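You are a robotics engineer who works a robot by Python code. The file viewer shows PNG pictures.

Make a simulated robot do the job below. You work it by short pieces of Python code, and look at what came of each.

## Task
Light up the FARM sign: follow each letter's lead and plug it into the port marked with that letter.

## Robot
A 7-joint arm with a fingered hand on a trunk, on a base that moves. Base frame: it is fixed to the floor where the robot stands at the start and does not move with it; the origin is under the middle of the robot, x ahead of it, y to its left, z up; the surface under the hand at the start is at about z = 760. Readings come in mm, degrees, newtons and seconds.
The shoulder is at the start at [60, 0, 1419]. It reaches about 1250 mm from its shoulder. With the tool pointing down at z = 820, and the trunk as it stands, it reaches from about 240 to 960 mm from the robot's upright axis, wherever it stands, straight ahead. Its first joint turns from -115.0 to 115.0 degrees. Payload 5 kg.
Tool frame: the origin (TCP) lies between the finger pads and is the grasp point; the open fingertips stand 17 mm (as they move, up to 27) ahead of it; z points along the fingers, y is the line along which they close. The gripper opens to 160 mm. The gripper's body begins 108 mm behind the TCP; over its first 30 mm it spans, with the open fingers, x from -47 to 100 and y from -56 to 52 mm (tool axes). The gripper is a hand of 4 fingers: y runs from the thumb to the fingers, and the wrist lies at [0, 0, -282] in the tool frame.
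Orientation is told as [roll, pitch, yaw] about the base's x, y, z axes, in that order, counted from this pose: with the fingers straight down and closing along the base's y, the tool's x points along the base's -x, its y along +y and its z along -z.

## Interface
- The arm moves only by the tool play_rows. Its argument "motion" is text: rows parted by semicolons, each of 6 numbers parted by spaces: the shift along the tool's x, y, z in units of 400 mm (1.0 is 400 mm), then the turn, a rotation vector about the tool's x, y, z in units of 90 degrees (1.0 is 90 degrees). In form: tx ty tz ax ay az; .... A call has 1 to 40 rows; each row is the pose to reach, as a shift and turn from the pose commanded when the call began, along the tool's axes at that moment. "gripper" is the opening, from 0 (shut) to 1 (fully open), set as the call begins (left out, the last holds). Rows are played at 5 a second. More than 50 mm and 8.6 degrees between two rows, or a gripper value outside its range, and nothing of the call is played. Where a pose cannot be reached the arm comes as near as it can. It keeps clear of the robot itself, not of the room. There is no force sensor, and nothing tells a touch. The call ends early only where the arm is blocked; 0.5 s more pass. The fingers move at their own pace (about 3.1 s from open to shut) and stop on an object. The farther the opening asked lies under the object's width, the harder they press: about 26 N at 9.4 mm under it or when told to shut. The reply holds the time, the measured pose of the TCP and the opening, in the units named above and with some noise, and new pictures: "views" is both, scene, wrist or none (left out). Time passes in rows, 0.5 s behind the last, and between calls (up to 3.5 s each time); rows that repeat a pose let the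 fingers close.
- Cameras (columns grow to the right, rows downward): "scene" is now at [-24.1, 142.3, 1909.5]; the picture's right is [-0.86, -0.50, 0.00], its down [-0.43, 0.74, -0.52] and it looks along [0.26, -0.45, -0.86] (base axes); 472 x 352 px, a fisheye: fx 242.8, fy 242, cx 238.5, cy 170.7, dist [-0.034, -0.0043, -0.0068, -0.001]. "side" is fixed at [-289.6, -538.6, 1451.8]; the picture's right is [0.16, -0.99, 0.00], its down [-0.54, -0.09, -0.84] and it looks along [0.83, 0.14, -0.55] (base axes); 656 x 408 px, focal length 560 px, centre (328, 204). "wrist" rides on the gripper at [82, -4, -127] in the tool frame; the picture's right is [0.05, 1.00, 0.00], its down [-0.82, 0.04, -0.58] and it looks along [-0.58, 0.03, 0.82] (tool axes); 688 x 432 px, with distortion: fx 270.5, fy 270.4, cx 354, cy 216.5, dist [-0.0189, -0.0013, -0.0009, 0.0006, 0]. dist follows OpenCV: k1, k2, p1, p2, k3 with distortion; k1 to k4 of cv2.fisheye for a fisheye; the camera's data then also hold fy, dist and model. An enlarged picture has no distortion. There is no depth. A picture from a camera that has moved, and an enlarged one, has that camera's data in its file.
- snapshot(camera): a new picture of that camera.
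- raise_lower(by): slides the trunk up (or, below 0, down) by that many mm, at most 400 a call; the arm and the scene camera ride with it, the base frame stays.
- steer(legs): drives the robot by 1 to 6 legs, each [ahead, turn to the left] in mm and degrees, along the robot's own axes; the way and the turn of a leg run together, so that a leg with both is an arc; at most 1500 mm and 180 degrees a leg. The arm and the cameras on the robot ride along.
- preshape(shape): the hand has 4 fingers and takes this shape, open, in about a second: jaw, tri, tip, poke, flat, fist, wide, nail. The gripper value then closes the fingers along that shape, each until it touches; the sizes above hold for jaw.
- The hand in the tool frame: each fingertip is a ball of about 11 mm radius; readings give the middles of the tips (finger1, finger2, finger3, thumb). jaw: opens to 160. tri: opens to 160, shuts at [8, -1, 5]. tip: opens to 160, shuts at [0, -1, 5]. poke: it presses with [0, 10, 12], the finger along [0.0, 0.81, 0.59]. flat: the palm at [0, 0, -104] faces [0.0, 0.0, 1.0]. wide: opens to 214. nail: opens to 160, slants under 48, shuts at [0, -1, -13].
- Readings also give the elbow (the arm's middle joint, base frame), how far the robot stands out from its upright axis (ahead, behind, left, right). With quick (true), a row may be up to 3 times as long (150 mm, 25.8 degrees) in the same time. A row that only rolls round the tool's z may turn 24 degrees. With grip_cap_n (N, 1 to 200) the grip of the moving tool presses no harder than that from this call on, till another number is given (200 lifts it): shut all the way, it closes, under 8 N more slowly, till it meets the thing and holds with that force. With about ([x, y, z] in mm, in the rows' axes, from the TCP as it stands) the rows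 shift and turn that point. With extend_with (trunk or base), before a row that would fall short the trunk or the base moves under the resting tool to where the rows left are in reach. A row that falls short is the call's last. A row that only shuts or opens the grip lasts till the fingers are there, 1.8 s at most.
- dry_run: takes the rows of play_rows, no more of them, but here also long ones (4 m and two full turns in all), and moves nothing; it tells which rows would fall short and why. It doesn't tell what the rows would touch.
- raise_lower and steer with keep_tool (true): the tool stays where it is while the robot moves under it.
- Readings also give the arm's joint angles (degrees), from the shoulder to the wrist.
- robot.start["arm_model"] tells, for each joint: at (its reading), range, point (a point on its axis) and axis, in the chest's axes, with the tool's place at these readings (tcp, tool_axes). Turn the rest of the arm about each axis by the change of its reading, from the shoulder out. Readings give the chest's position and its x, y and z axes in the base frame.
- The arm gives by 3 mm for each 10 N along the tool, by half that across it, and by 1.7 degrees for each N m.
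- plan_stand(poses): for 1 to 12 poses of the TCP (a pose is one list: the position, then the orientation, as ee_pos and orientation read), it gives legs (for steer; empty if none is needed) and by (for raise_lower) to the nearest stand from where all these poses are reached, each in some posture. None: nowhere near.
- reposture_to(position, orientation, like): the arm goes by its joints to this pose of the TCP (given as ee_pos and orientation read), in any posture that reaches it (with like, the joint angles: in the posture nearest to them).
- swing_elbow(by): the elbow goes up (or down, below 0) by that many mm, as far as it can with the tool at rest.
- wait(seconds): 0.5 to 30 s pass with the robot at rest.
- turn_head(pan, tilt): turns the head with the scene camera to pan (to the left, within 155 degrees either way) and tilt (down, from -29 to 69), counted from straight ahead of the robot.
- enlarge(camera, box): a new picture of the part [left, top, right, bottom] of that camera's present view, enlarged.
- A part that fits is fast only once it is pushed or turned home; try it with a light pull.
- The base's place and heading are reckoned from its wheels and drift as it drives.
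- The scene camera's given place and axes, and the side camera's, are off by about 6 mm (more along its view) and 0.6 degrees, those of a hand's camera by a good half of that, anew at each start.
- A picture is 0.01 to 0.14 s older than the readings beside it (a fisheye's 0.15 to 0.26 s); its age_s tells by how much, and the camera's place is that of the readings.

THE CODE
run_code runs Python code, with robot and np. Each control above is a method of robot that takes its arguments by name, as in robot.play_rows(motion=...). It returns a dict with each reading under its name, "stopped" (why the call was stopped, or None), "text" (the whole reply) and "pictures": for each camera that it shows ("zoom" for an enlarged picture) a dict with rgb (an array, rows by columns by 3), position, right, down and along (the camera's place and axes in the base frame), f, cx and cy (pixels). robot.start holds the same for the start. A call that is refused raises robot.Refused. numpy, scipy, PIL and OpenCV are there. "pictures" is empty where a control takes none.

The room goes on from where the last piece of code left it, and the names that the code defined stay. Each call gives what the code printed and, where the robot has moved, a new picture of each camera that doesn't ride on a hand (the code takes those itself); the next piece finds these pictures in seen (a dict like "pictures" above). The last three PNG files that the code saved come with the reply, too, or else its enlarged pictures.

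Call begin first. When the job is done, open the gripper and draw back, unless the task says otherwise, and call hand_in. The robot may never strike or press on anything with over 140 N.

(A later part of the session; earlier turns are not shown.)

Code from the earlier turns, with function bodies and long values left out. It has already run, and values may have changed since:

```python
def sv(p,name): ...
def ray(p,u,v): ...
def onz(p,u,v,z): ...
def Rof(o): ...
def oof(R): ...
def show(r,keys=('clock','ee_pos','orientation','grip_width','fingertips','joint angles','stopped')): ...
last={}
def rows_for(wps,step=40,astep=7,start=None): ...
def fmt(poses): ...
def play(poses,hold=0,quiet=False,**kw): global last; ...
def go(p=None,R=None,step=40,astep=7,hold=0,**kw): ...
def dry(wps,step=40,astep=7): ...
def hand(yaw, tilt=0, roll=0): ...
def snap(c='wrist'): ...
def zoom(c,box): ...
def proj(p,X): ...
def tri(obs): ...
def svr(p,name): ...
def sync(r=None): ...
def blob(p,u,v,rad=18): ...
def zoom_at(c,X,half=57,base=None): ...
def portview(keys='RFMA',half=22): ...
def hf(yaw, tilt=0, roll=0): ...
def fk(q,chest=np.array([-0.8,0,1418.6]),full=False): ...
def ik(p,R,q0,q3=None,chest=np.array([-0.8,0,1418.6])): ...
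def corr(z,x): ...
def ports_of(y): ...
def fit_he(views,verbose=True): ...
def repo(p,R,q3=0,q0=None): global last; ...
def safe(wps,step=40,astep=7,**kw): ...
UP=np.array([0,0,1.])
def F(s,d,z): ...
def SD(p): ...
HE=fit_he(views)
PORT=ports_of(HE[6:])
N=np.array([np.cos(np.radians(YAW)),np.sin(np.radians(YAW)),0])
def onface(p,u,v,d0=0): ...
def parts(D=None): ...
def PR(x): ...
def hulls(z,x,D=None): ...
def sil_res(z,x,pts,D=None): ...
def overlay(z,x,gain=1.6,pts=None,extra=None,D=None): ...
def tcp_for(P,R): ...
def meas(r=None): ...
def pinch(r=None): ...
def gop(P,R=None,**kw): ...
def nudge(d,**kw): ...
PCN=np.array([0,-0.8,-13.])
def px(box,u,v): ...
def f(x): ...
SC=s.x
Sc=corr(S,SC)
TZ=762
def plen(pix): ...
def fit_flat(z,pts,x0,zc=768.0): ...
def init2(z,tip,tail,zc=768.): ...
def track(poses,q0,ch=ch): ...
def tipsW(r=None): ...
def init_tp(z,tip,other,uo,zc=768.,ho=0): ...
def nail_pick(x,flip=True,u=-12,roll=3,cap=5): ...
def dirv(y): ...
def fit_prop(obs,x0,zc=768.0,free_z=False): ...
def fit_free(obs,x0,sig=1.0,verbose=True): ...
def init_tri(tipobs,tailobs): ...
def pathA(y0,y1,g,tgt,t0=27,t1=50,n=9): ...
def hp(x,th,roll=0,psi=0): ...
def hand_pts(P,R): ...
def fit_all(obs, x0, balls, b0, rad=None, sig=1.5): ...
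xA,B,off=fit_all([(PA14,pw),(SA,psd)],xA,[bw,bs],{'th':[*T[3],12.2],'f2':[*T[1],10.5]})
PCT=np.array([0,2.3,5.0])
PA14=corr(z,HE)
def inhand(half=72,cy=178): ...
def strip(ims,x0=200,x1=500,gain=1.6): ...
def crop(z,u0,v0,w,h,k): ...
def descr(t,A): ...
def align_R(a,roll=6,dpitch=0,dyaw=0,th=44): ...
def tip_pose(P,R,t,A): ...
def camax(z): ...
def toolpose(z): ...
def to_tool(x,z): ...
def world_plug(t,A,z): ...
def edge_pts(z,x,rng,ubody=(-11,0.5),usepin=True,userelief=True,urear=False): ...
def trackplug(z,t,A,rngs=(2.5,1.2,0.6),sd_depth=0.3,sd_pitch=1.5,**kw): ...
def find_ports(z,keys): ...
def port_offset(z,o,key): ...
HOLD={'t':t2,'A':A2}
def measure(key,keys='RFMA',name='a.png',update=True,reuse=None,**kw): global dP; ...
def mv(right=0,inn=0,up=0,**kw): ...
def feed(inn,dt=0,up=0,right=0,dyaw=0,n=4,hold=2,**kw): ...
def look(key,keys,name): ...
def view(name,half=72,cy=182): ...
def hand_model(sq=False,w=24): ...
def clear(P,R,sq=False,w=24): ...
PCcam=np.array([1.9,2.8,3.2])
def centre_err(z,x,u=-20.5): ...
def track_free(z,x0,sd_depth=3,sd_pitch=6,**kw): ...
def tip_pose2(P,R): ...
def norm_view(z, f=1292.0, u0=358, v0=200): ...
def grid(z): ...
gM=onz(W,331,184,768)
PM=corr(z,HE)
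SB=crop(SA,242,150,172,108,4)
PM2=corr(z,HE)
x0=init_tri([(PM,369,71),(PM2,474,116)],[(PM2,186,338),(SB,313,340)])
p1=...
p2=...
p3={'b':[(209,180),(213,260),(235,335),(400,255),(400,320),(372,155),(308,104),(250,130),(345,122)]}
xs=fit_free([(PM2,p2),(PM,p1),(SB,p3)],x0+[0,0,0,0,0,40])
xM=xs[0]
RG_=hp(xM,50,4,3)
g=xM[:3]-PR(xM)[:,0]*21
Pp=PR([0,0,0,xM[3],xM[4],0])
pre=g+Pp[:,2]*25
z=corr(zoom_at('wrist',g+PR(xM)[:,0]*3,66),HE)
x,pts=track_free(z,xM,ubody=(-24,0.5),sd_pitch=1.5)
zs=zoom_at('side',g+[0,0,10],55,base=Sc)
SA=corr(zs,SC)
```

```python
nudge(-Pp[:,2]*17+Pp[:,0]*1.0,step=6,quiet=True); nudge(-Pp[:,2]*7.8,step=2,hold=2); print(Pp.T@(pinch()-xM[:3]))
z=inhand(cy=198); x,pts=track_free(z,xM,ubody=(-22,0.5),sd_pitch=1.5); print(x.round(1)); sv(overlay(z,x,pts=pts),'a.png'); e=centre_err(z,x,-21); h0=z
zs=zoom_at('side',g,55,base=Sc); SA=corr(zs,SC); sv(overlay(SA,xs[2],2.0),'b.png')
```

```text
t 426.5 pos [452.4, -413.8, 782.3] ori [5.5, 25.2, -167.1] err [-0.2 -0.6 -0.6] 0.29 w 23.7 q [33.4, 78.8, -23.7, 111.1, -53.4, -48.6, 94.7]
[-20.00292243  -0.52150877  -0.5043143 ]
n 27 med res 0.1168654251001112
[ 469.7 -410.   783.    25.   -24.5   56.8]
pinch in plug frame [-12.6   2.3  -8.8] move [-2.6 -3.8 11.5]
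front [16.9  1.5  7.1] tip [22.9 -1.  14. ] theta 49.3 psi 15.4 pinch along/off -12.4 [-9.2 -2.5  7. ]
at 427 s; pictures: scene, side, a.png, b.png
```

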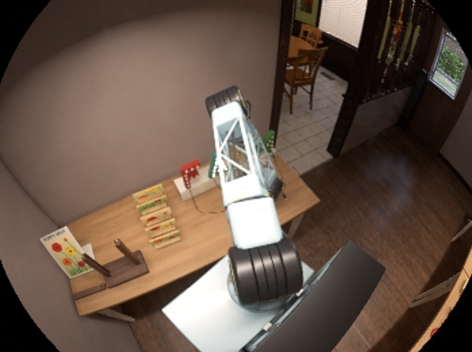

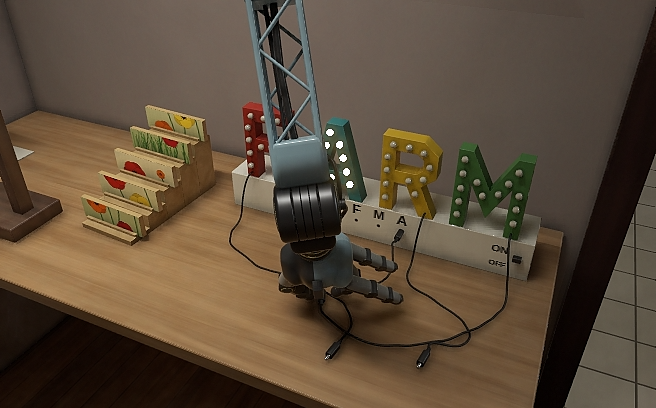

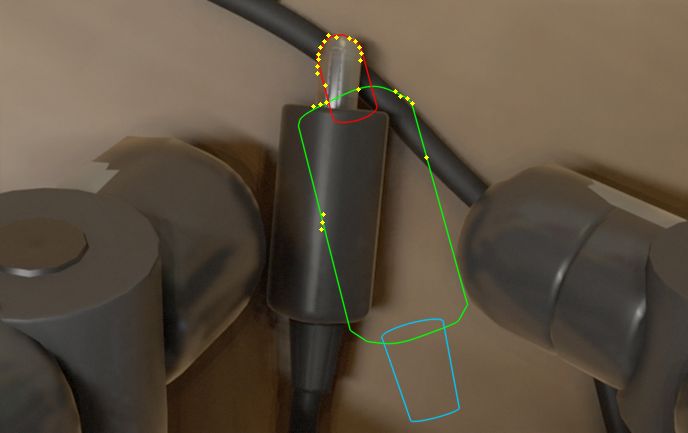

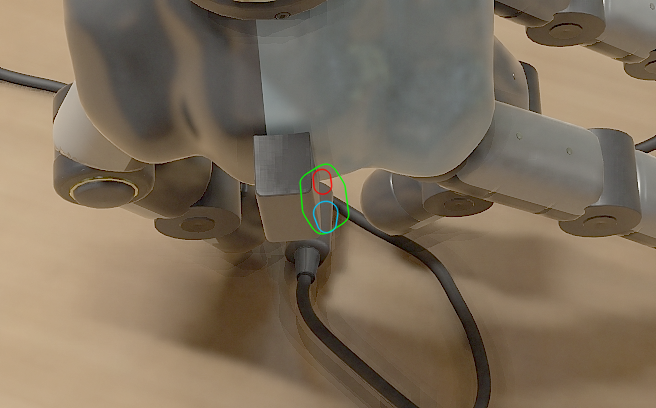

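```python
xM=init2(h0,(341,39),(315,390)); print(xM.round(1))
nudge([0,0,40],step=12,quiet=True)
safe([(F(0,220,880),hf(10,0,3))])
r=robot.preshape(shape='nail'); PC=PCN.copy()
go(hold=14,gripper=24/160,grip_cap_n=200,quiet=True)
gM=xM[:3]-PR(xM)[:,0]*12
gop([gM[0],gM[1],TZ+55],hf(xM[3],0,3),hold=2); show(last)
z=zoom_at('wrist',gM,57); PM=corr(z,HE); sv(overlay(PM,xM,extra=[gM]),'a.png')
```

```text
len 46.4
[ 469.2 -409.3  768.     8.1    0.     0. ]
t 429.5 pos [432.8, -411.4, 881.4] ori [2.9, 0.1, -170.1] err [-1.   0.1  1.4] 0.17 w 23.7 q [21.4, 66.0, -29.3, 114.3, -91.1, -24.6, 138.0]
t 437.4 pos [457.2, -412.7, 804.5] ori [2.9, 0.0, -171.8] err [ 0.  -2.8  0.6] 0.11 w 23.6 q [22.1, 74.1, -26.2, 106.6, -87.6, -22.8, 140.3]
clock: 437.4 | ee_pos: [457.2, -412.7, 804.5] | orientation: [2.9, 0.0, -171.8] | grip_width: 23.6 | fingertips: [[30.0, 124.4, -14.8], [-0.8, 21.6, -12.1], [-30.5, 124.3, -14.3], [-0.5, -26.0, -14.0]] | joint angles: [22.1, 74.1, -26.2, 106.6, -87.6, -22.8, 140.3] | stopped: None
at 437 s; pictures: scene, side, a.png
```

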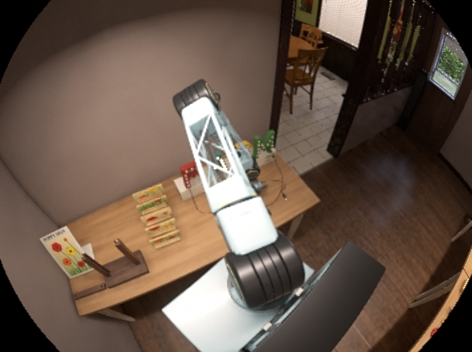

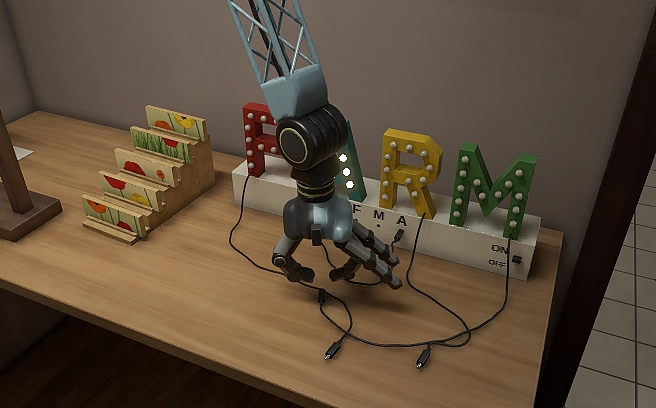

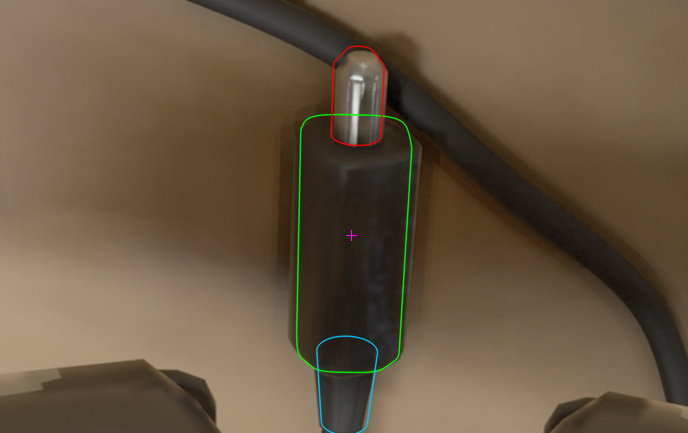

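```python
nail_pick(xM,u=-14)
R1=hf(180,0,3)
wp=[(10,240,850,30),(30,330,850,100),(45,420,845,170)]
safe([(tcp_for(F(s,d,z),hf(y,0,3)),hf(y,0,3)) for s,d,z,y in wp]+[(tcp_for(F(45,440,800),R1),R1)],step=15,astep=5,hold=1); show(last)
sv(snap(),'a.png')
```

```text
t 440.2 pos [456.1, -411.0, 759.8] ori [3.0, 0.1, -171.8] err [ 0.9 -0.8 -0.6] 0.11 w 23.9 q [23.3, 78.6, -24.6, 103.2, -83.2, -21.8, 136.8]
pinch [ 456.2 -412.1  772.9] [ 455.4 -411.3  768. ]
t 443.2 pos [456.2, -412.5, 762.7] ori [3.9, -0.1, -171.8] err [ 1.  -2.3  2.3] 0.91 w 6.5 q [23.0, 78.5, -24.6, 103.6, -81.4, -21.3, 135.3]
clock: 443.2 | ee_pos: [456.2, -412.5, 762.7] | orientation: [3.9, -0.1, -171.8] | grip_width: 6.5 | fingertips: [[29.7, 103.6, -0.4], [0.3, 12.0, -12.6], [-29.8, 103.5, 0.1], [-0.1, -17.2, -13.5]] | joint angles: [23.0, 78.5, -24.6, 103.6, -81.4, -21.3, 135.3] | stopped: None
t 444.5 pos [456.1, -411.2, 791.9] ori [3.0, 0.0, -171.9] err [ 0.9 -1.  -0.5] 0.05 w 6.2 q [22.7, 75.2, -25.4, 105.9, -85.9, -22.3, 138.6]
clock: 444.5 | ee_pos: [456.1, -411.2, 791.9] | orientation: [3.0, 0.0, -171.9] | grip_width: 6.2 | fingertips: [[29.8, 100.2, 2.4], [0.3, 12.0, -12.6], [-29.7, 99.9, 1.7], [-0.1, -17.2, -13.5]] | joint angles: [22.7, 75.2, -25.4, 105.9, -85.9, -22.3, 138.6] | stopped: None
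t 452.4 pos [210.1, -397.9, 785.6] ori [2.9, 0.0, 0.1] err [ 0.3 -0.7 -1.3] 0.14 w 6.3 q [16.8, 97.5, -49.6, 120.3, -62.8, -62.4, -56.6]
clock: 452.4 | ee_pos: [210.1, -397.9, 785.6] | orientation: [2.9, 0.0, 0.1] | grip_width: 6.3 | fingertips: [[29.8, 100.2, 2.4], [0.3, 12.0, -12.6], [-29.7, 99.9, 1.7], [-0.1, -17.2, -13.5]] | joint angles: [16.8, 97.5, -49.6, 120.3, -62.8, -62.4, -56.6] | stopped: None
at 452 s; pictures: scene, side, a.png
```

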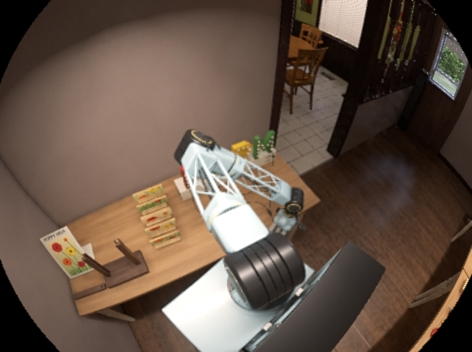

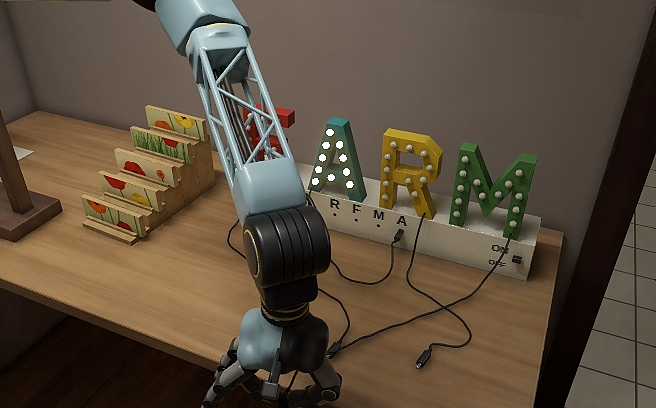

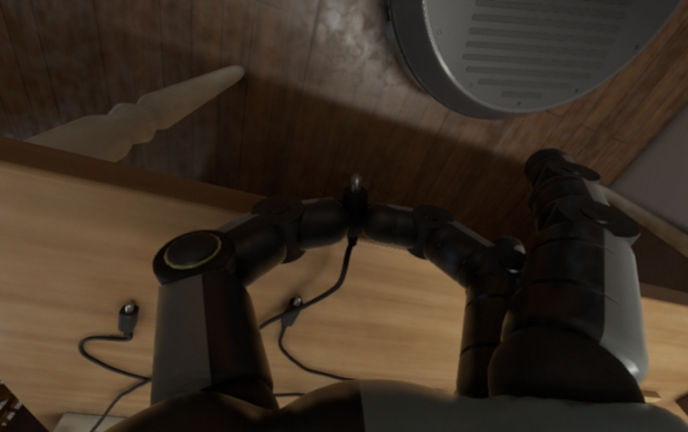

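```python
try:
    r=robot.swing_elbow(by=100); show(r)
except robot.Refused as ex: print(ex)
R1=hf(182,-12,3)
gop(F(66,444,810),hf(182,0,3),step=8,quiet=True)
gop(F(66,444,775),R1,step=8,hold=0)
gop(F(66,441,758),R1,step=4,hold=1)
r=go(hold=3,gripper=12/160,quiet=True)
r=go(hold=3,gripper=30/160); show(r)
nudge([0,0,45],step=10,hold=6)
z=zoom_at('wrist',F(60,420,725),75); PM1=corr(z,HE); sv(overlay(PM1,None),'a.png')
safe([(tcp_for(F(60,470,800),hf(230,-20,0)),hf(230,-20,0))],hold=2)
z=zoom_at('wrist',F(60,420,720),75); PM2=corr(z,HE); sv(overlay(PM2,None),'b.png')
```

```text
clock: 453.8 | ee_pos: [209.8, -398.0, 786.4] | orientation: [3.0, -0.1, 0.0] | grip_width: 6.3 | fingertips: [[29.8, 100.2, 2.4], [0.3, 12.0, -12.6], [-29.7, 99.9, 1.7], [-0.1, -17.2, -13.5]] | joint angles: [27.7, 86.4, -39.8, 120.5, -66.1, -47.4, -65.3] | stopped: None
t 456.4 pos [202.8, -416.8, 762.3] ori [2.9, -11.9, 1.4] err [-0.2 -0.5  0.1] 0.18 w 6.3 q [36.6, 89.7, -38.9, 117.6, -60.8, -58.4, -77.8]
t 457.8 pos [205.6, -417.3, 744.5] ori [2.9, -11.9, 1.4] err [-0.3 -0.2 -0.7] 0.18 w 6.3 q [36.8, 91.2, -38.0, 115.7, -59.9, -57.8, -77.4]
t 461.2 pos [205.5, -417.2, 744.8] ori [2.9, -11.9, 1.4] err [-0.4 -0.1 -0.4] 0.18 w 27.5 q [36.8, 91.2, -38.0, 115.8, -59.8, -57.8, -77.4]
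clock: 461.2 | ee_pos: [205.5, -417.2, 744.8] | orientation: [2.9, -11.9, 1.4] | grip_width: 27.5 | fingertips: [[29.8, 124.9, -15.0], [0.3, 26.1, -10.9], [-30.5, 125.2, -15.2], [0.2, -26.6, -13.9]] | joint angles: [36.8, 91.2, -38.0, 115.8, -59.8, -57.8, -77.4] | stopped: None
t 463.5 pos [207.3, -416.8, 789.6] ori [2.9, -11.9, 1.4] err [ 1.4  0.3 -0.6] 0.18 w 27.5 q [35.9, 86.9, -40.0, 120.0, -62.6, -58.7, -77.2]
t 465.4 pos [182.2, -400.8, 787.2] ori [0.1, -20.0, 50.0] err [ 1.1 -0.6 -0.6] 0.1 w 27.5 q [36.1, 93.4, -46.4, 114.4, -75.6, -70.7, -115.3]
at 465 s; pictures: scene, side, a.png, b.png
```

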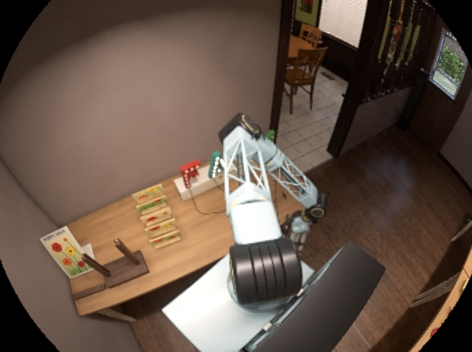

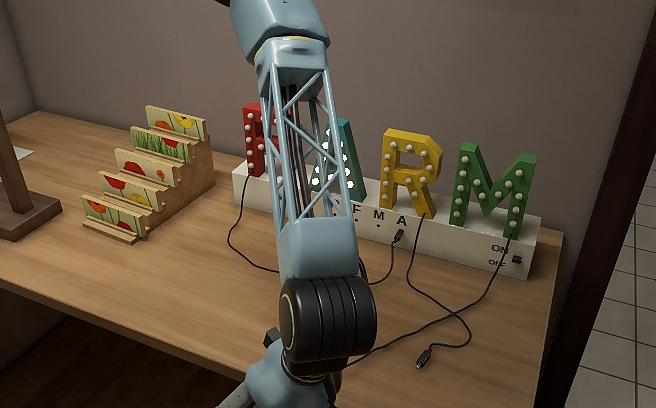

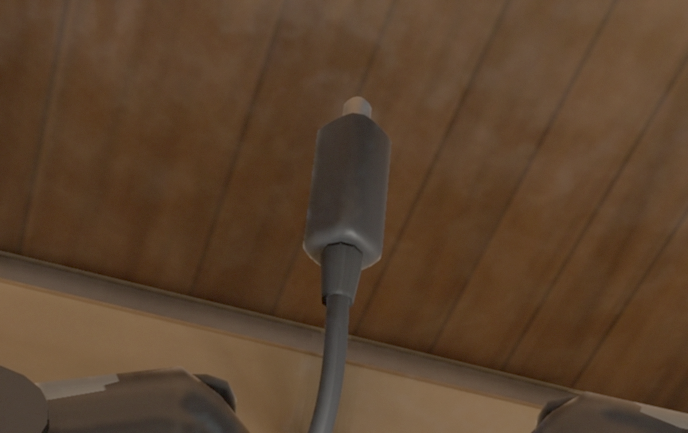

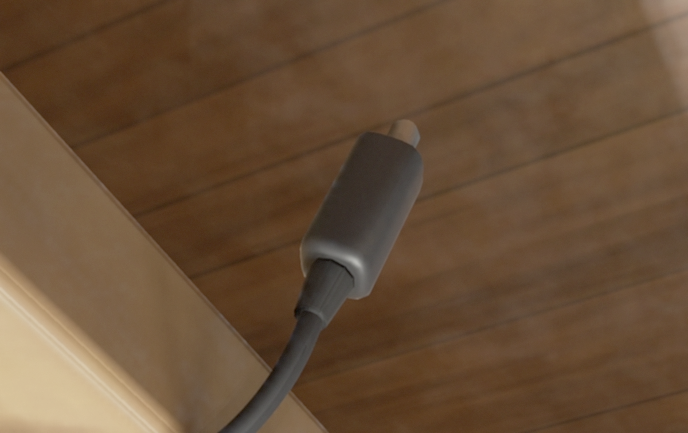

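```python
x0=init_tri([(PM1,357,102),(PM2,405,127)],[(PM1,338,299),(PM2,311,315)]); print(x0.round(1),SD(x0[:3]))
pw={'b':[(317,133),(310,190),(303,245),(390,143),(385,200),(381,255),(355,113),(335,119),(376,122)],'p':[(343,107),(372,110),(357,96)],'r':[(321,270),(322,297),(361,273),(353,300)]}
p2={'b':[(359,138),(331,190),(303,241),(422,178),(396,235),(368,291),(372,132),(415,150),(423,165)],'p':[(391,127),(420,138),(405,120)],'r':[(295,312),(328,324)]}
xs=fit_free([(PM1,pw),(PM2,p2)],x0+[0,0,0,0,0,30]); xM=xs[0]; print(xM.round(1),SD(xM[:3]),SD(xM[:3]-PR(xM)[:,0]*21))
PC=PCT.copy(); g=xM[:3]-PR(xM)[:,0]*20.5; Pp=PR([0,0,0,xM[3],xM[4],0])
for ro in(12,15,18,21,24):
    R=hp(xM,50,ro,3); print(ro,oof(R).round(0),clear(g,R),clear(g,R,True,10))
safe([(F(50,450,930),hf(175,-10,0))])
r=robot.preshape(shape='tip')
repo(F(50,450,930),hf(175,-10,0),-22,[50,60,-22,130,-60,-35,-85])
go(hold=14,gripper=24/160,grip_cap_n=200); show(last)
```

```text
len 46.2 [0.16, 0.16] [0.23, 0.23]
[ 221.8 -414.8  701.3  159.3  -75.7    0. ] [ 59.8 423.4 701.3]
res [-0.1 -0.1  0.3 -0.  -0.3 -0.1 -0.1  0.   0.1 -0.   0.1  0.1  0.1 -0.2  0.3 -0.2  0.   0.   0.1  0.1 -0.  -0.1 -0.1 -0.1 -0.  -0.1  0.   0.1 -0.3  0.   0.1
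  0.1  0. ] off [0.4 0.3]
[ 222.  -414.6  701.   158.4  -75.3   33. ] [ 59.7 423.3 701. ] [ 60.2 417.9 721.3]
12 [  7. -26. -14.] {'thumb': 12.1, 'f2': 15.7, 'idleR': 5.0, 'idleF': 58.4} {'thumb': 12.3, 'f2': 15.4, 'idleR': -4.3, 'idleF': 50.4}
15 [  7. -26. -11.] {'thumb': 11.2, 'f2': 16.7, 'idleR': 11.3, 'idleF': 64.3} {'thumb': 11.6, 'f2': 16.0, 'idleR': 0.8, 'idleF': 54.9}
18 [  8. -27.  -8.] {'thumb': 10.0, 'f2': 17.7, 'idleR': 17.4, 'idleF': 69.8} {'thumb': 10.9, 'f2': 16.7, 'idleR': 5.9, 'idleF': 59.5}
21 [  9. -27.  -6.] {'thumb': 8.6, 'f2': 18.7, 'idleR': 23.5, 'idleF': 74.2} {'thumb': 9.8, 'f2': 17.3, 'idleR': 11.0, 'idleF': 64.0}
24 [ 10. -27.  -3.] {'thumb': 5.1, 'f2': 19.7, 'idleR': 29.7, 'idleF': 78.3} {'thumb': 6.3, 'f2': 18.0, 'idleR': 16.2, 'idleF': 68.4}
t 467.5 pos [198.8, -400.2, 929.3] ori [0.1, -9.8, -5.0] err [ 0.  -2.  -0.7] 0.22 w 27.5 q [29.0, 73.8, -48.8, 134.8, -67.0, -59.0, -72.0]
like [ 55.3  56.4 -22.  134.8 -64.1 -30.3 -90.3] 0.0
clock: 471.7 | ee_pos: [199.3, -398.2, 929.8] | orientation: [0.3, -10.1, -5.1] | joint angles: [56.0, 56.1, -21.4, 134.9, -64.6, -29.8, -90.1] | chest position: [0.8, 0.7, 1402.6] | stopped: None
t 477.5 pos [199.3, -398.5, 929.6] ori [0.3, -10.1, -5.1] err [ 0.5 -0.3 -0.4] 0.32 w 24.1 q [56.0, 56.2, -21.4, 134.8, -64.7, -29.8, -90.0]
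clock: 477.5 | ee_pos: [199.3, -398.5, 929.6] | orientation: [0.3, -10.1, -5.1] | grip_width: 24.1 | fingertips: [[29.8, 124.9, -15.0], [-0.5, 22.5, 5.8], [-30.5, 125.2, -15.2], [-1.0, -25.3, 4.3]] | joint angles: [56.0, 56.2, -21.4, 134.8, -64.7, -29.8, -90.0] | stopped: None
at 478 s; pictures: scene, side
```

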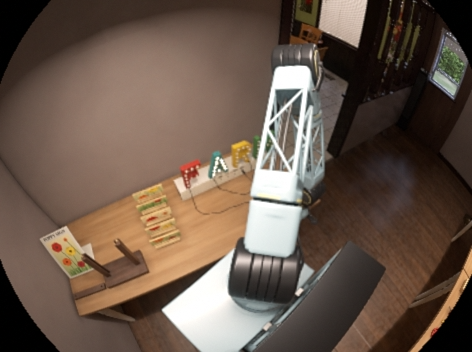

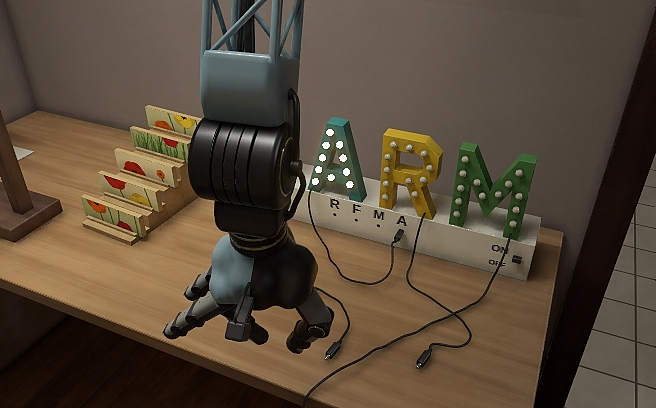

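```python
RG_=hp(xM,48,19,3)
pre=g-RG_[:,2]*25-N*12
safe([(tcp_for(pre+[0,0,60],RG_),RG_),(tcp_for(pre,RG_),RG_)],step=20,hold=2)
z=corr(zoom_at('wrist',g+PR(xM)[:,0]*6,66),HE); x,pts=track_free(z,xM,ubody=(-24,0.5),sd_pitch=1.5); print(x.round(1)); sv(overlay(z,x,pts=pts),'a.png')
def grip_err(z,x,u=-21,up=3.8):
    return centre_err(z,x,u)+PR([0,0,0,x[3],x[4],0])[:,2]*up
e=grip_err(z,x)
nudge(e*0.65,step=5,quiet=True); nudge(e*0.35,step=2,hold=2); print('stereo frame',(Pp.T@(pinch()-xM[:3])).round(1))
h0=inhand(cy=198); x,pts=track_free(h0,xM,ubody=(-22,0.5),sd_pitch=1.5); print(x.round(1)); sv(overlay(h0,x,pts=pts),'b.png'); e=grip_err(h0,x); print(e.round(1))
sv(np.hstack([grid(norm_view(PA14)),grid(norm_view(h0))]),'c.png')
```

```text
t 480.3 pos [200.6, -420.1, 745.4] ori [8.6, -28.7, -7.9] err [ 0.2 -2.  -1.1] 0.06 w 24.1 q [73.2, 81.6, -14.9, 112.9, -72.9, -47.1, -92.5]
n 114 med res 0.03781312478567316
[ 224.4 -413.2  699.4  157.5  -75.    30.5]
pinch in plug frame [-36.6  10.3  30. ] move [ 27.   -0.1 -22.8]
front [ 3.6  0.3 51.5] tip [10.1 -0.2 58.5] theta 46.9 psi 2.7 pinch along/off -36.5 [ 21.3   0.3 -19.9]
t 483.5 pos [224.3, -416.1, 724.1] ori [8.6, -28.7, -7.9] err [ 0.3  0.7 -0.6] 0.06 w 24.1 q [71.7, 83.7, -13.4, 110.8, -70.5, -46.1, -92.3]
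stereo frame [-19.5  -3.    0.9]
n 112 med res 0.041051834252905435
[ 225.2 -414.9  698.9  157.7  -75.2   29.5]
pinch in plug frame [-21.3  -0.3   5.2] move [ 4.5 -2.1 -1.6]
front [12.8 -0.2 22. ] tip [19.2 -0.7 29. ] theta 47.1 psi 2.7 pinch along/off -21.3 [ 1.7  1.5 -1.5]
[ 1.1 -0.7 -0.7]
at 484 s; pictures: scene, side, a.png, b.png, c.png
```

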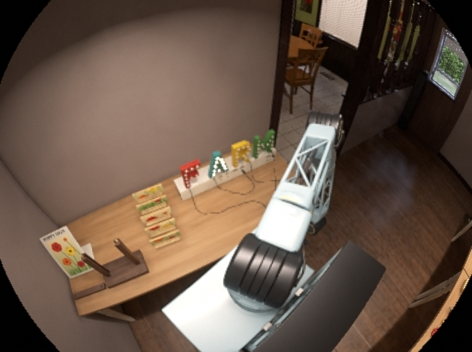

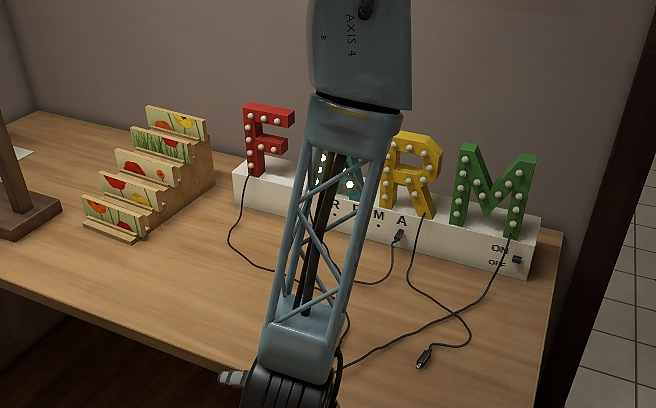

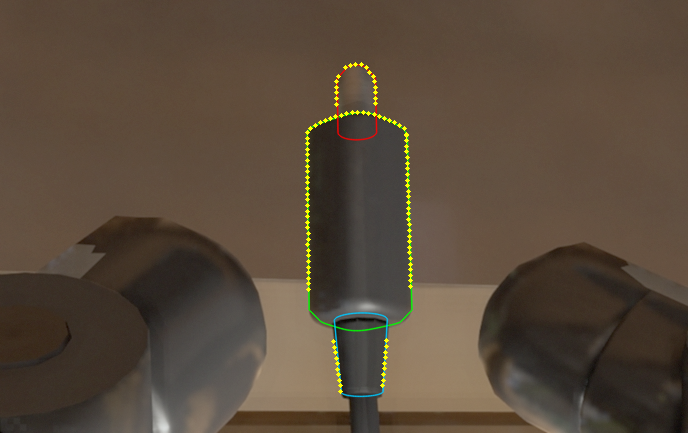

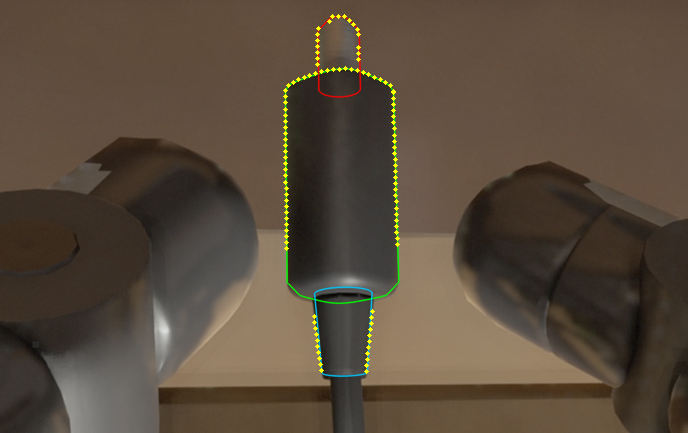

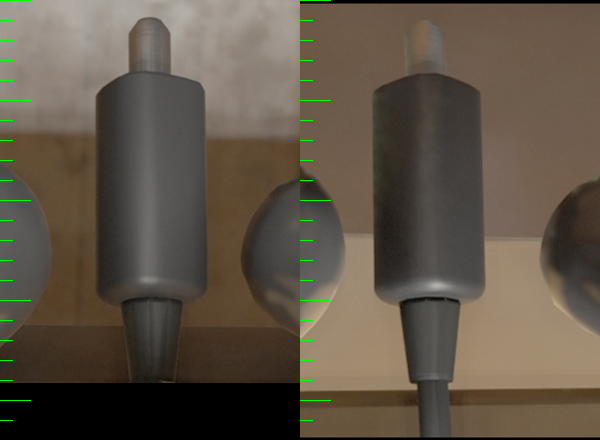

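```python
def grip_err(z,x,u=-21,up=3.8):
    p,R=toolpose(z); a=PR(x)[:,0]; yv=R[:,1]; upv=np.cross(yv,a); upv/=np.linalg.norm(upv); lat=np.cross(a,upv)
    d=p+R@PCcam-x[:3]; print('pinch vs plug: along %.1f  toolY %.1f  up %.1f'%(d@a,d@lat,d@upv)); descr(*to_tool(x,z))
    return x[:3]+a*u+upv*up-(p+R@PCcam)
xa,_=track_free(PA14,xA,ubody=(-22,0.5),sd_pitch=1.5); grip_err(PA14,xa)
e=grip_err(h0,x,up=4.2); nudge(e,hold=2)
h0=inhand(cy=198); x,pts=track_free(h0,xM,ubody=(-22,0.5),sd_pitch=1.5); e=grip_err(h0,x,up=4.2); print(e.round(1))
if np.linalg.norm(e)<1.2:
    r=go(hold=7,gripper=0,grip_cap_n=5); show(r)
    h1=inhand(cy=198)
    r=nudge([0,0,45]-N*6,step=10,hold=1); show(r)
    h2=inhand(cy=198); sv(np.hstack([grid(norm_view(z)) for z in(h0,h1,h2)]),'a.png')
    t,A=to_tool(x,h0); x,pts=trackplug(h2,t,A,sd_depth=3,sd_pitch=2); HOLD['t'],HOLD['A']=to_tool(x,h2); grip_err(h2,x)
```

```text
n 112 med res 0.03816631332362728
pinch vs plug: along -21.1  toolY -0.7  up 3.6
front [13.8  2.8 21. ] tip [20.3  2.4 27.9] theta 46.6 psi 2.0 pinch along/off -21.1 [ 0.7 -1.2 -0.7]
pinch vs plug: along -21.3  toolY 2.0  up 4.8
front [12.8 -0.2 22. ] tip [19.2 -0.7 29. ] theta 47.1 psi 2.7 pinch along/off -21.3 [ 1.7  1.5 -1.5]
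t 484.2 pos [224.4, -418.0, 723.9] ori [8.6, -28.7, -7.9] err [-0.1  0.8 -0.2] 0.06 w 24.1 q [71.7, 83.8, -13.4, 110.4, -70.7, -46.0, -91.9]
n 114 med res 0.03197710157936779
pinch vs plug: along -20.3  toolY -0.5  up 3.2
front [13.3  2.4 20.3] tip [19.7  1.9 27.2] theta 47.3 psi 2.6 pinch along/off -20.2 [ 0.4 -1.  -0.4]
[-0.8  0.5  1. ]
at 484 s; pictures: scene, side, 648_zoom.png
```

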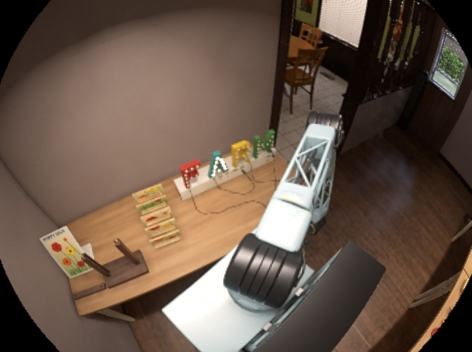

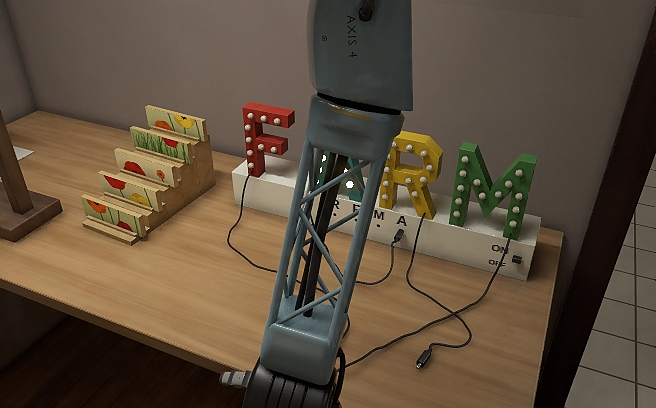

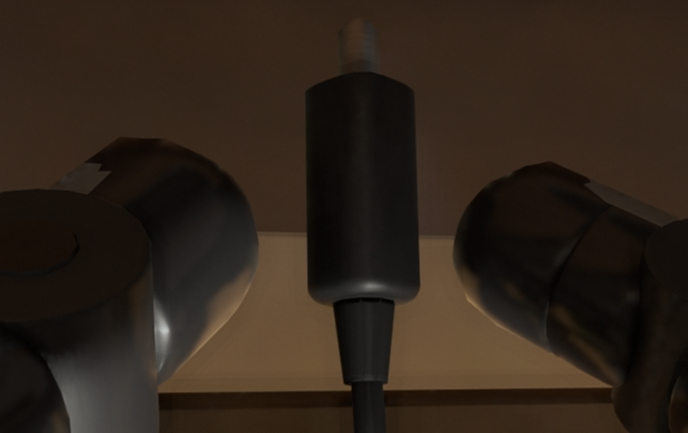

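```python
nudge(e*0.7,hold=1)
h0=inhand(cy=198); x,pts=track_free(h0,xM,ubody=(-22,0.5),sd_pitch=1.5); e=grip_err(h0,x,up=4.2)
r=go(hold=7,gripper=0,grip_cap_n=5); show(r)
h1=inhand(cy=198)
r=nudge([0,0,45]-N*6,step=10,hold=1); show(r)
h2=inhand(cy=198); sv(np.hstack([grid(norm_view(z)) for z in(h0,h1,h2)]),'a.png')
t,A=to_tool(x,h0); x,pts=trackplug(h2,t,A,sd_depth=3,sd_pitch=2); HOLD['t'],HOLD['A']=to_tool(x,h2); _=grip_err(h2,x)
```

```text
t 484.7 pos [222.6, -418.8, 723.8] ori [8.6, -28.7, -7.9] err [-1.3 -0.3 -1. ] 0.06 w 24.1 q [71.7, 83.7, -13.4, 110.6, -70.7, -46.1, -92.0]
n 112 med res 0.0328682185510458
pinch vs plug: along -20.8  toolY 0.1  up 4.0
front [13.1  1.7 21.2] tip [19.5  1.3 28.1] theta 47.2 psi 2.7 pinch along/off -20.8 [ 1.  -0.4 -0.9]
t 487.1 pos [222.6, -418.9, 723.7] ori [8.6, -28.7, -7.9] err [-1.3 -0.4 -1.1] 0.06 w 9.9 q [71.7, 83.7, -13.4, 110.6, -70.7, -46.1, -92.0]
clock: 487.1 | ee_pos: [222.6, -418.9, 723.7] | orientation: [8.6, -28.7, -7.9] | grip_width: 9.9 | fingertips: [[29.9, 100.1, 1.5], [0.6, 14.7, 5.5], [-29.6, 99.4, 1.3], [-0.1, -16.8, 4.4]] | joint angles: [71.7, 83.7, -13.4, 110.6, -70.7, -46.1, -92.0] | stopped: None
t 488.5 pos [217.7, -415.6, 768.2] ori [8.5, -28.7, -7.9] err [-0.4  1.3 -1.6] 0.06 w 9.9 q [71.9, 78.9, -14.2, 115.3, -72.2, -46.3, -92.0]
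clock: 488.5 | ee_pos: [217.7, -415.6, 768.2] | orientation: [8.5, -28.7, -7.9] | grip_width: 9.9 | fingertips: [[29.9, 100.1, 1.5], [0.6, 14.7, 5.5], [-29.6, 99.4, 1.3], [-0.1, -16.8, 4.4]] | joint angles: [71.9, 78.9, -14.2, 115.3, -72.2, -46.3, -92.0] | stopped: None
n 86 med res 0.047345289541128543
pinch vs plug: along -20.7  toolY 0.3  up 4.0
front [13.3  1.5 20.9] tip [19.9  1.1 27.7] theta 46.2 psi 2.7 pinch along/off -20.7 [ 1.  -0.2 -1. ]
at 489 s; pictures: scene, side, a.png
```

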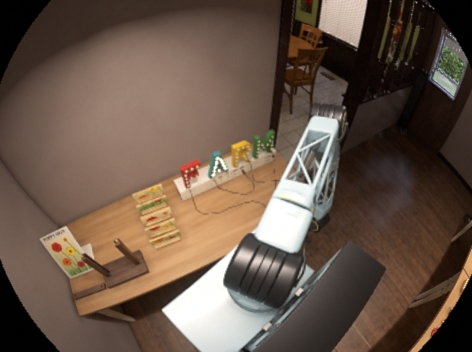

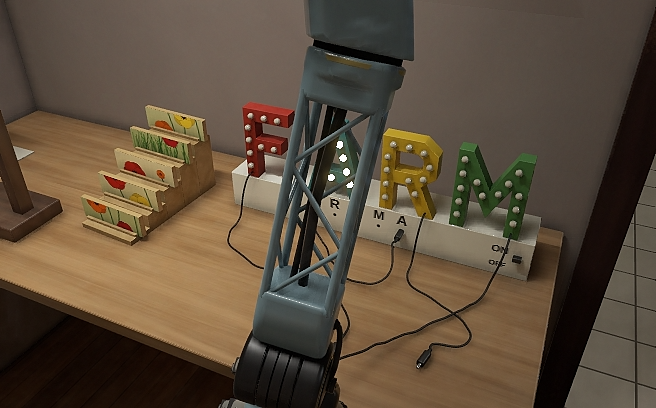

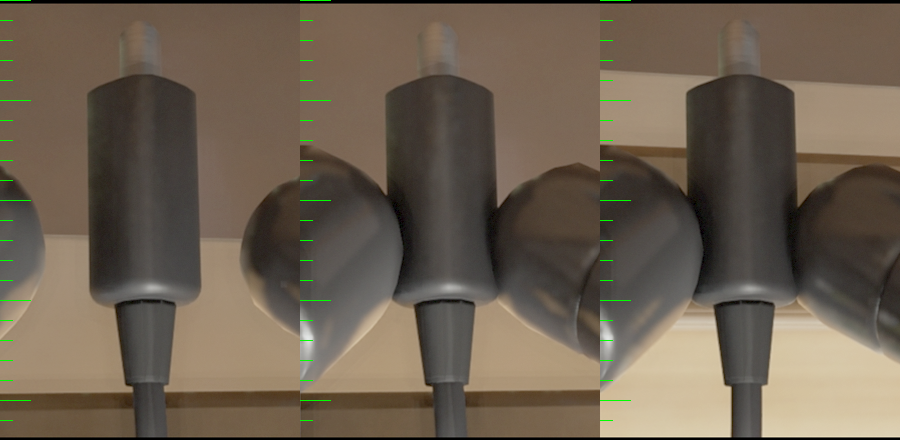

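```python
wp=[(60,410,840,170,-8,6),(70,380,860,130,22,6),(70,320,860,80,42,6)]
safe([(tcp_for(F(s,d,z),hf(y,t,ro)),hf(y,t,ro)) for s,d,z,y,t,ro in wp],step=18,astep=5.5,hold=1); show(last)
h5=inhand(cy=198); x,pts=trackplug(h5,HOLD['t'],HOLD['A'],sd_depth=3,sd_pitch=4); _=grip_err(h5,x); sv(overlay(h5,None),'a.png')
zs=zoom_at('side',pinch(),55,base=Sc); SA=corr(zs,SC); u,v=proj(SA,x[:3]-PR(x)[:,0]*12); SB=crop(SA,int(u)-92,int(v)-57,172,108,4); sv(overlay(SB,None,2.0),'b.png')
sv(np.hstack([grid(norm_view(z)) for z in(h2,h5)]),'c.png')
```

```text
t 494.0 pos [315.6, -455.8, 863.6] ori [8.2, 41.8, -94.8] err [ 0.1 -0.7  0.1] 0.31 w 9.9 q [46.7, 82.5, -35.3, 88.8, -116.3, -77.6, 70.5]
clock: 494.0 | ee_pos: [315.6, -455.8, 863.6] | orientation: [8.2, 41.8, -94.8] | grip_width: 9.9 | fingertips: [[29.9, 100.1, 1.5], [0.6, 14.7, 5.5], [-29.6, 99.4, 1.3], [-0.1, -16.8, 4.4]] | joint angles: [46.7, 82.5, -35.3, 88.8, -116.3, -77.6, 70.5] | stopped: None
n 84 med res 0.0443956998991511
pinch vs plug: along -20.9  toolY 0.2  up 4.4
front [12.9  1.5 21.5] tip [19.4  1.  28.5] theta 47.1 psi 3.0 pinch along/off -20.9 [ 1.3 -0.3 -1.2]
at 494 s; pictures: scene, side, a.png, b.png, c.png
```

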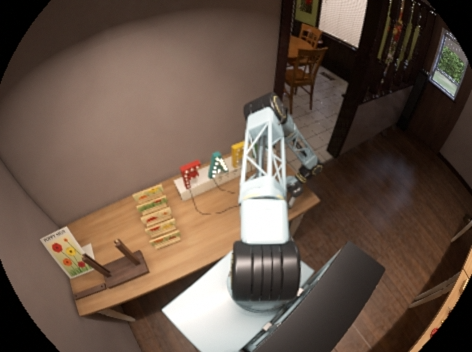

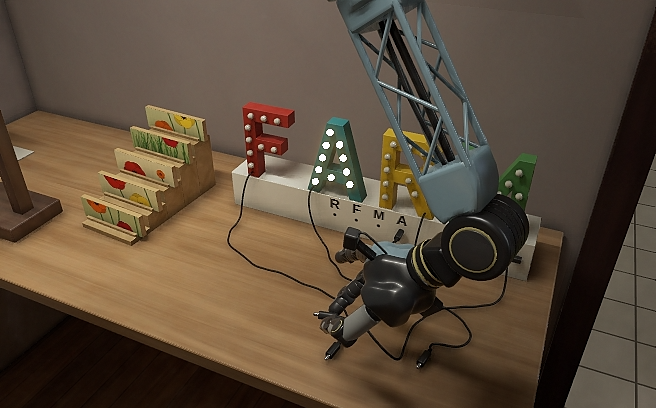

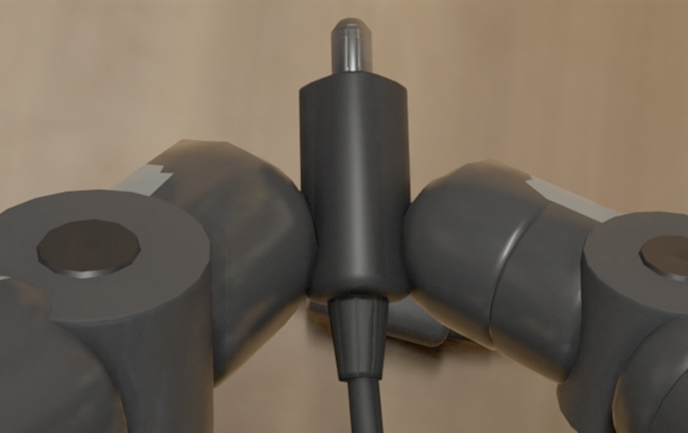

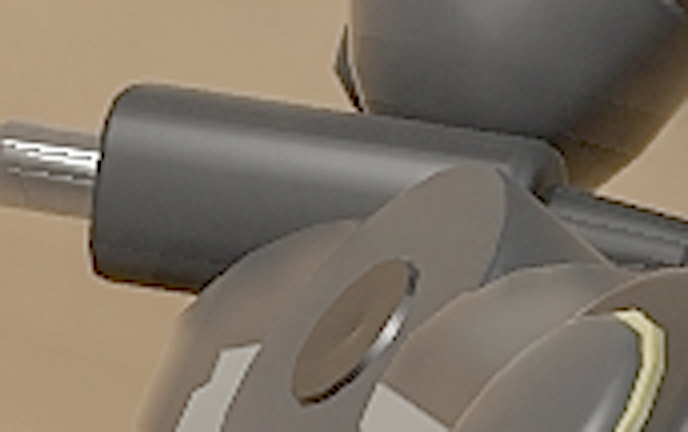

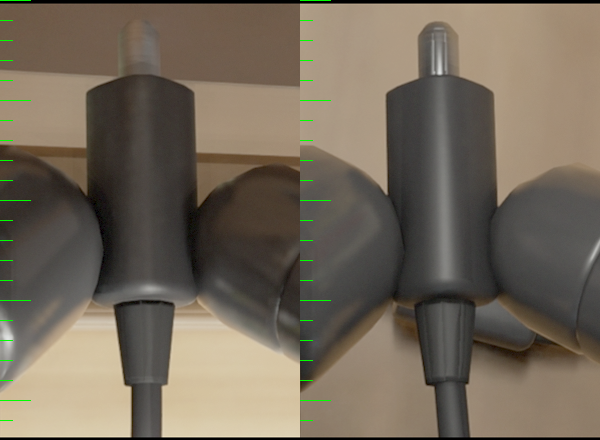

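```python
pw={'b':[(300,92),(301,140),(302,185),(407,89),(409,140),(410,190),(352,71),(330,76),(378,74),(320,299),(395,299)],'p':[(331,35),(332,65),(372,35),(372,65),(351,18)],'r':[(328,305),(339,376),(388,305),(382,374),(360,381)]}
psd={'b':[(135,85),(300,105),(500,135),(110,280),(180,291),(101,140),(91,240),(560,160)],'p':[(20,122),(90,133),(20,208),(80,217)],'r':[(600,196),(670,212)]}
xs=fit_free([(h5,pw),(SB,psd)],x,sig=3); descr(*to_tool(xs[0],h5))
xm=fit_free([(h5,pw)],x)[0]; descr(*to_tool(xm,h5))
HOLD['t'],HOLD['A']=to_tool(xs[0],h5); sv(overlay(h5,xs[0]),'c.png')
RI=align_R(HOLD['A'][:,0],roll=9,dpitch=0.5,dyaw=1.0,th=47); print(oof(RI))
wps=[(tcp_for(F(55,240,860),hf(30,46,8)),hf(30,46,8)),(tip_pose2(PORT['M']-N*110+UP*45,RI),RI),(tip_pose2(PORT['M']-N*45+UP*15,RI),RI),(tip_pose2(PORT['M']-N*14,RI),RI)]
safe(wps,step=16,astep=5.5,hold=2); show(last)
e=measure('M',keys='RFM',sd_pitch=2)
sv(snap(),'b.png')
```

```text
res [-0.  -0.2 -0.2  0.1 -0.  -0.1 -0.1 -0.   0.1 -0.1  0.   0.  -0.  -0.1 -0.2 -0.   0.3 -0.1  0.2 -0.1  0.3  0.1  0.  -0.   0.   0.1  0.1  0.   0.2 -0.1 -0.1
 -0.1 -0.1 -0.  -0.  -0.4 -0.1 -0. ] off [-4.3 -1.3]
front [12.9  1.6 21.2] tip [19.4  1.1 28.2] theta 47.2 psi 2.9 pinch along/off -20.7 [ 1.1 -0.3 -1. ]
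res [-0.  -0.1 -0.2  0.2  0.  -0.1 -0.   0.   0.  -0.1 -0.   0.  -0.  -0.1 -0.2 -0.   0.3 -0.1  0.2 -0.1  0.3  0. ] off []
front [12.9  1.6 21.2] tip [19.4  1.1 28.2] theta 47.2 psi 2.9 pinch along/off -20.7 [ 1.1 -0.3 -1. ]
[ 13.28601789  47.41468551 170.35685427]
t 499.9 pos [592.6, -477.3, 810.6] ori [13.1, 47.3, 170.3] err [-1.6  0.4  1.1] 0.19 w 9.5 q [44.1, 78.8, -3.8, 104.7, -19.6, -53.2, 81.3]
clock: 499.9 | ee_pos: [592.6, -477.3, 810.6] | orientation: [13.1, 47.3, 170.3] | grip_width: 9.5 | fingertips: [[29.9, 100.1, 1.5], [0.6, 14.7, 5.5], [-29.6, 99.4, 1.3], [-0.1, -16.8, 4.4]] | joint angles: [44.1, 78.8, -3.8, 104.7, -19.6, -53.2, 81.3] | stopped: None
n 77 med res 0.04166519813343682
front [13.1  1.4 21.3] tip [19.5  0.9 28.3] theta 47.6 psi 3.4 pinch along/off -20.9 [ 1.  -0.4 -0.9]
ports res 0.33 dP [ 0.4 -0.3  0.7] | to port: right 1.5 in 15.0 up -1.7 yaw err -0.5 pitch 0.0
at 500 s; pictures: scene, side, c.png, a.png, b.png
```

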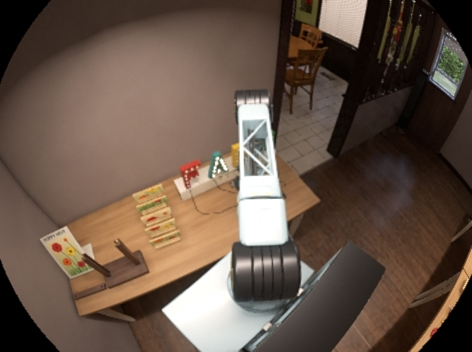

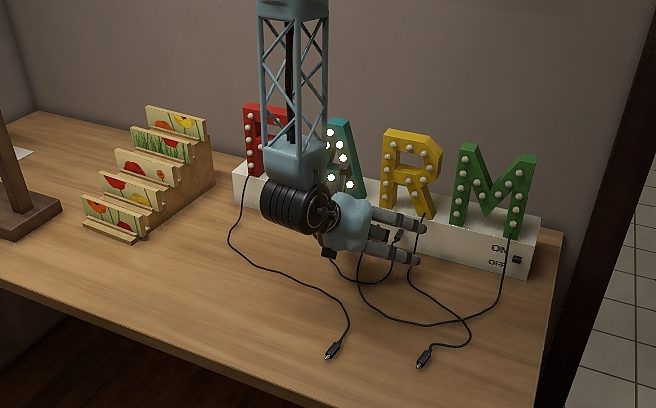

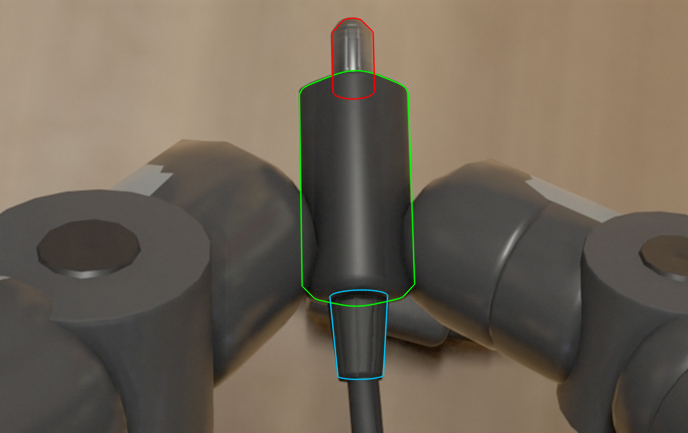

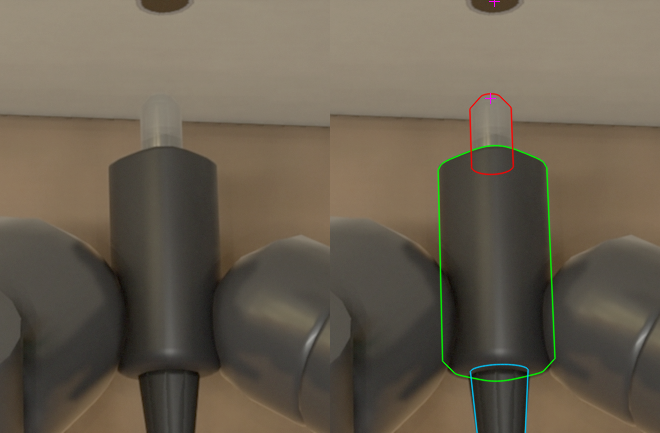

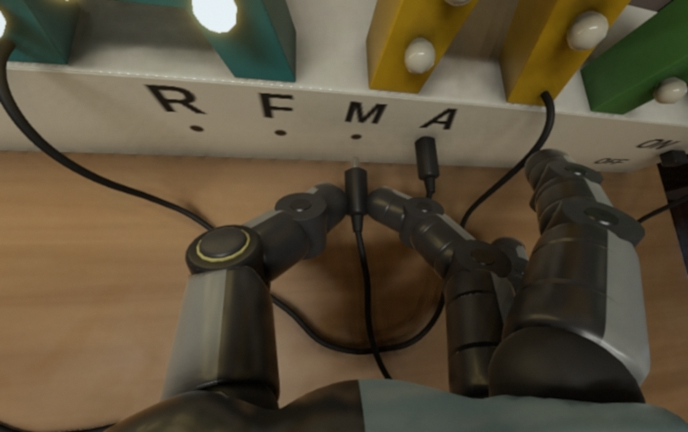

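```python
mv(e[0],e[1]-4,e[2]-0.8,step=4,hold=2)
e=measure('M',keys='RFM',name='a.png',sd_pitch=2)
mv(e[0],e[1]-1.0,e[2]-0.8,step=1.5,hold=1); a=view('a')
mv(0,3.5,0,step=1.2,hold=1); b=view('b'); show(last)
sv(np.hstack([a,b]),'b.png')
```

```text
t 501.0 pos [604.0, -483.4, 806.9] ori [12.9, 47.4, 170.0] err [-0.3 -1.3 -0.2] 0.27 w 9.5 q [44.0, 79.2, -3.4, 103.0, -19.5, -51.9, 81.7]
n 79 med res 0.06241786570248848
front [13.1  1.5 21.4] tip [19.5  0.9 28.3] theta 47.5 psi 3.3 pinch along/off -20.9 [ 1.  -0.4 -1. ]
ports res 0.37 dP [-0.3 -0.7  0.1] | to port: right -1.6 in 4.3 up 1.3 yaw err -0.8 pitch 0.2
t 502.1 pos [607.2, -481.5, 807.4] ori [12.7, 47.4, 169.7] err [-0.8 -0.  -0.2] 0.46 w 9.5 q [43.3, 79.4, -3.8, 102.7, -19.2, -51.8, 82.4]
t 502.9 pos [610.5, -483.0, 807.5] ori [12.8, 47.4, 169.6] err [-0.8 -0.6 -0.1] 0.52 w 9.5 q [43.2, 79.4, -3.8, 102.3, -19.0, -51.5, 82.5]
clock: 502.9 | ee_pos: [610.5, -483.0, 807.5] | orientation: [12.8, 47.4, 169.6] | grip_width: 9.5 | fingertips: [[29.5, 99.7, 0.0], [0.6, 14.7, 5.5], [-29.6, 99.4, 1.3], [-0.1, -16.8, 4.4]] | joint angles: [43.2, 79.4, -3.8, 102.3, -19.0, -51.5, 82.5] | stopped: None
at 503 s; pictures: scene, side, a.png, b.png
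```

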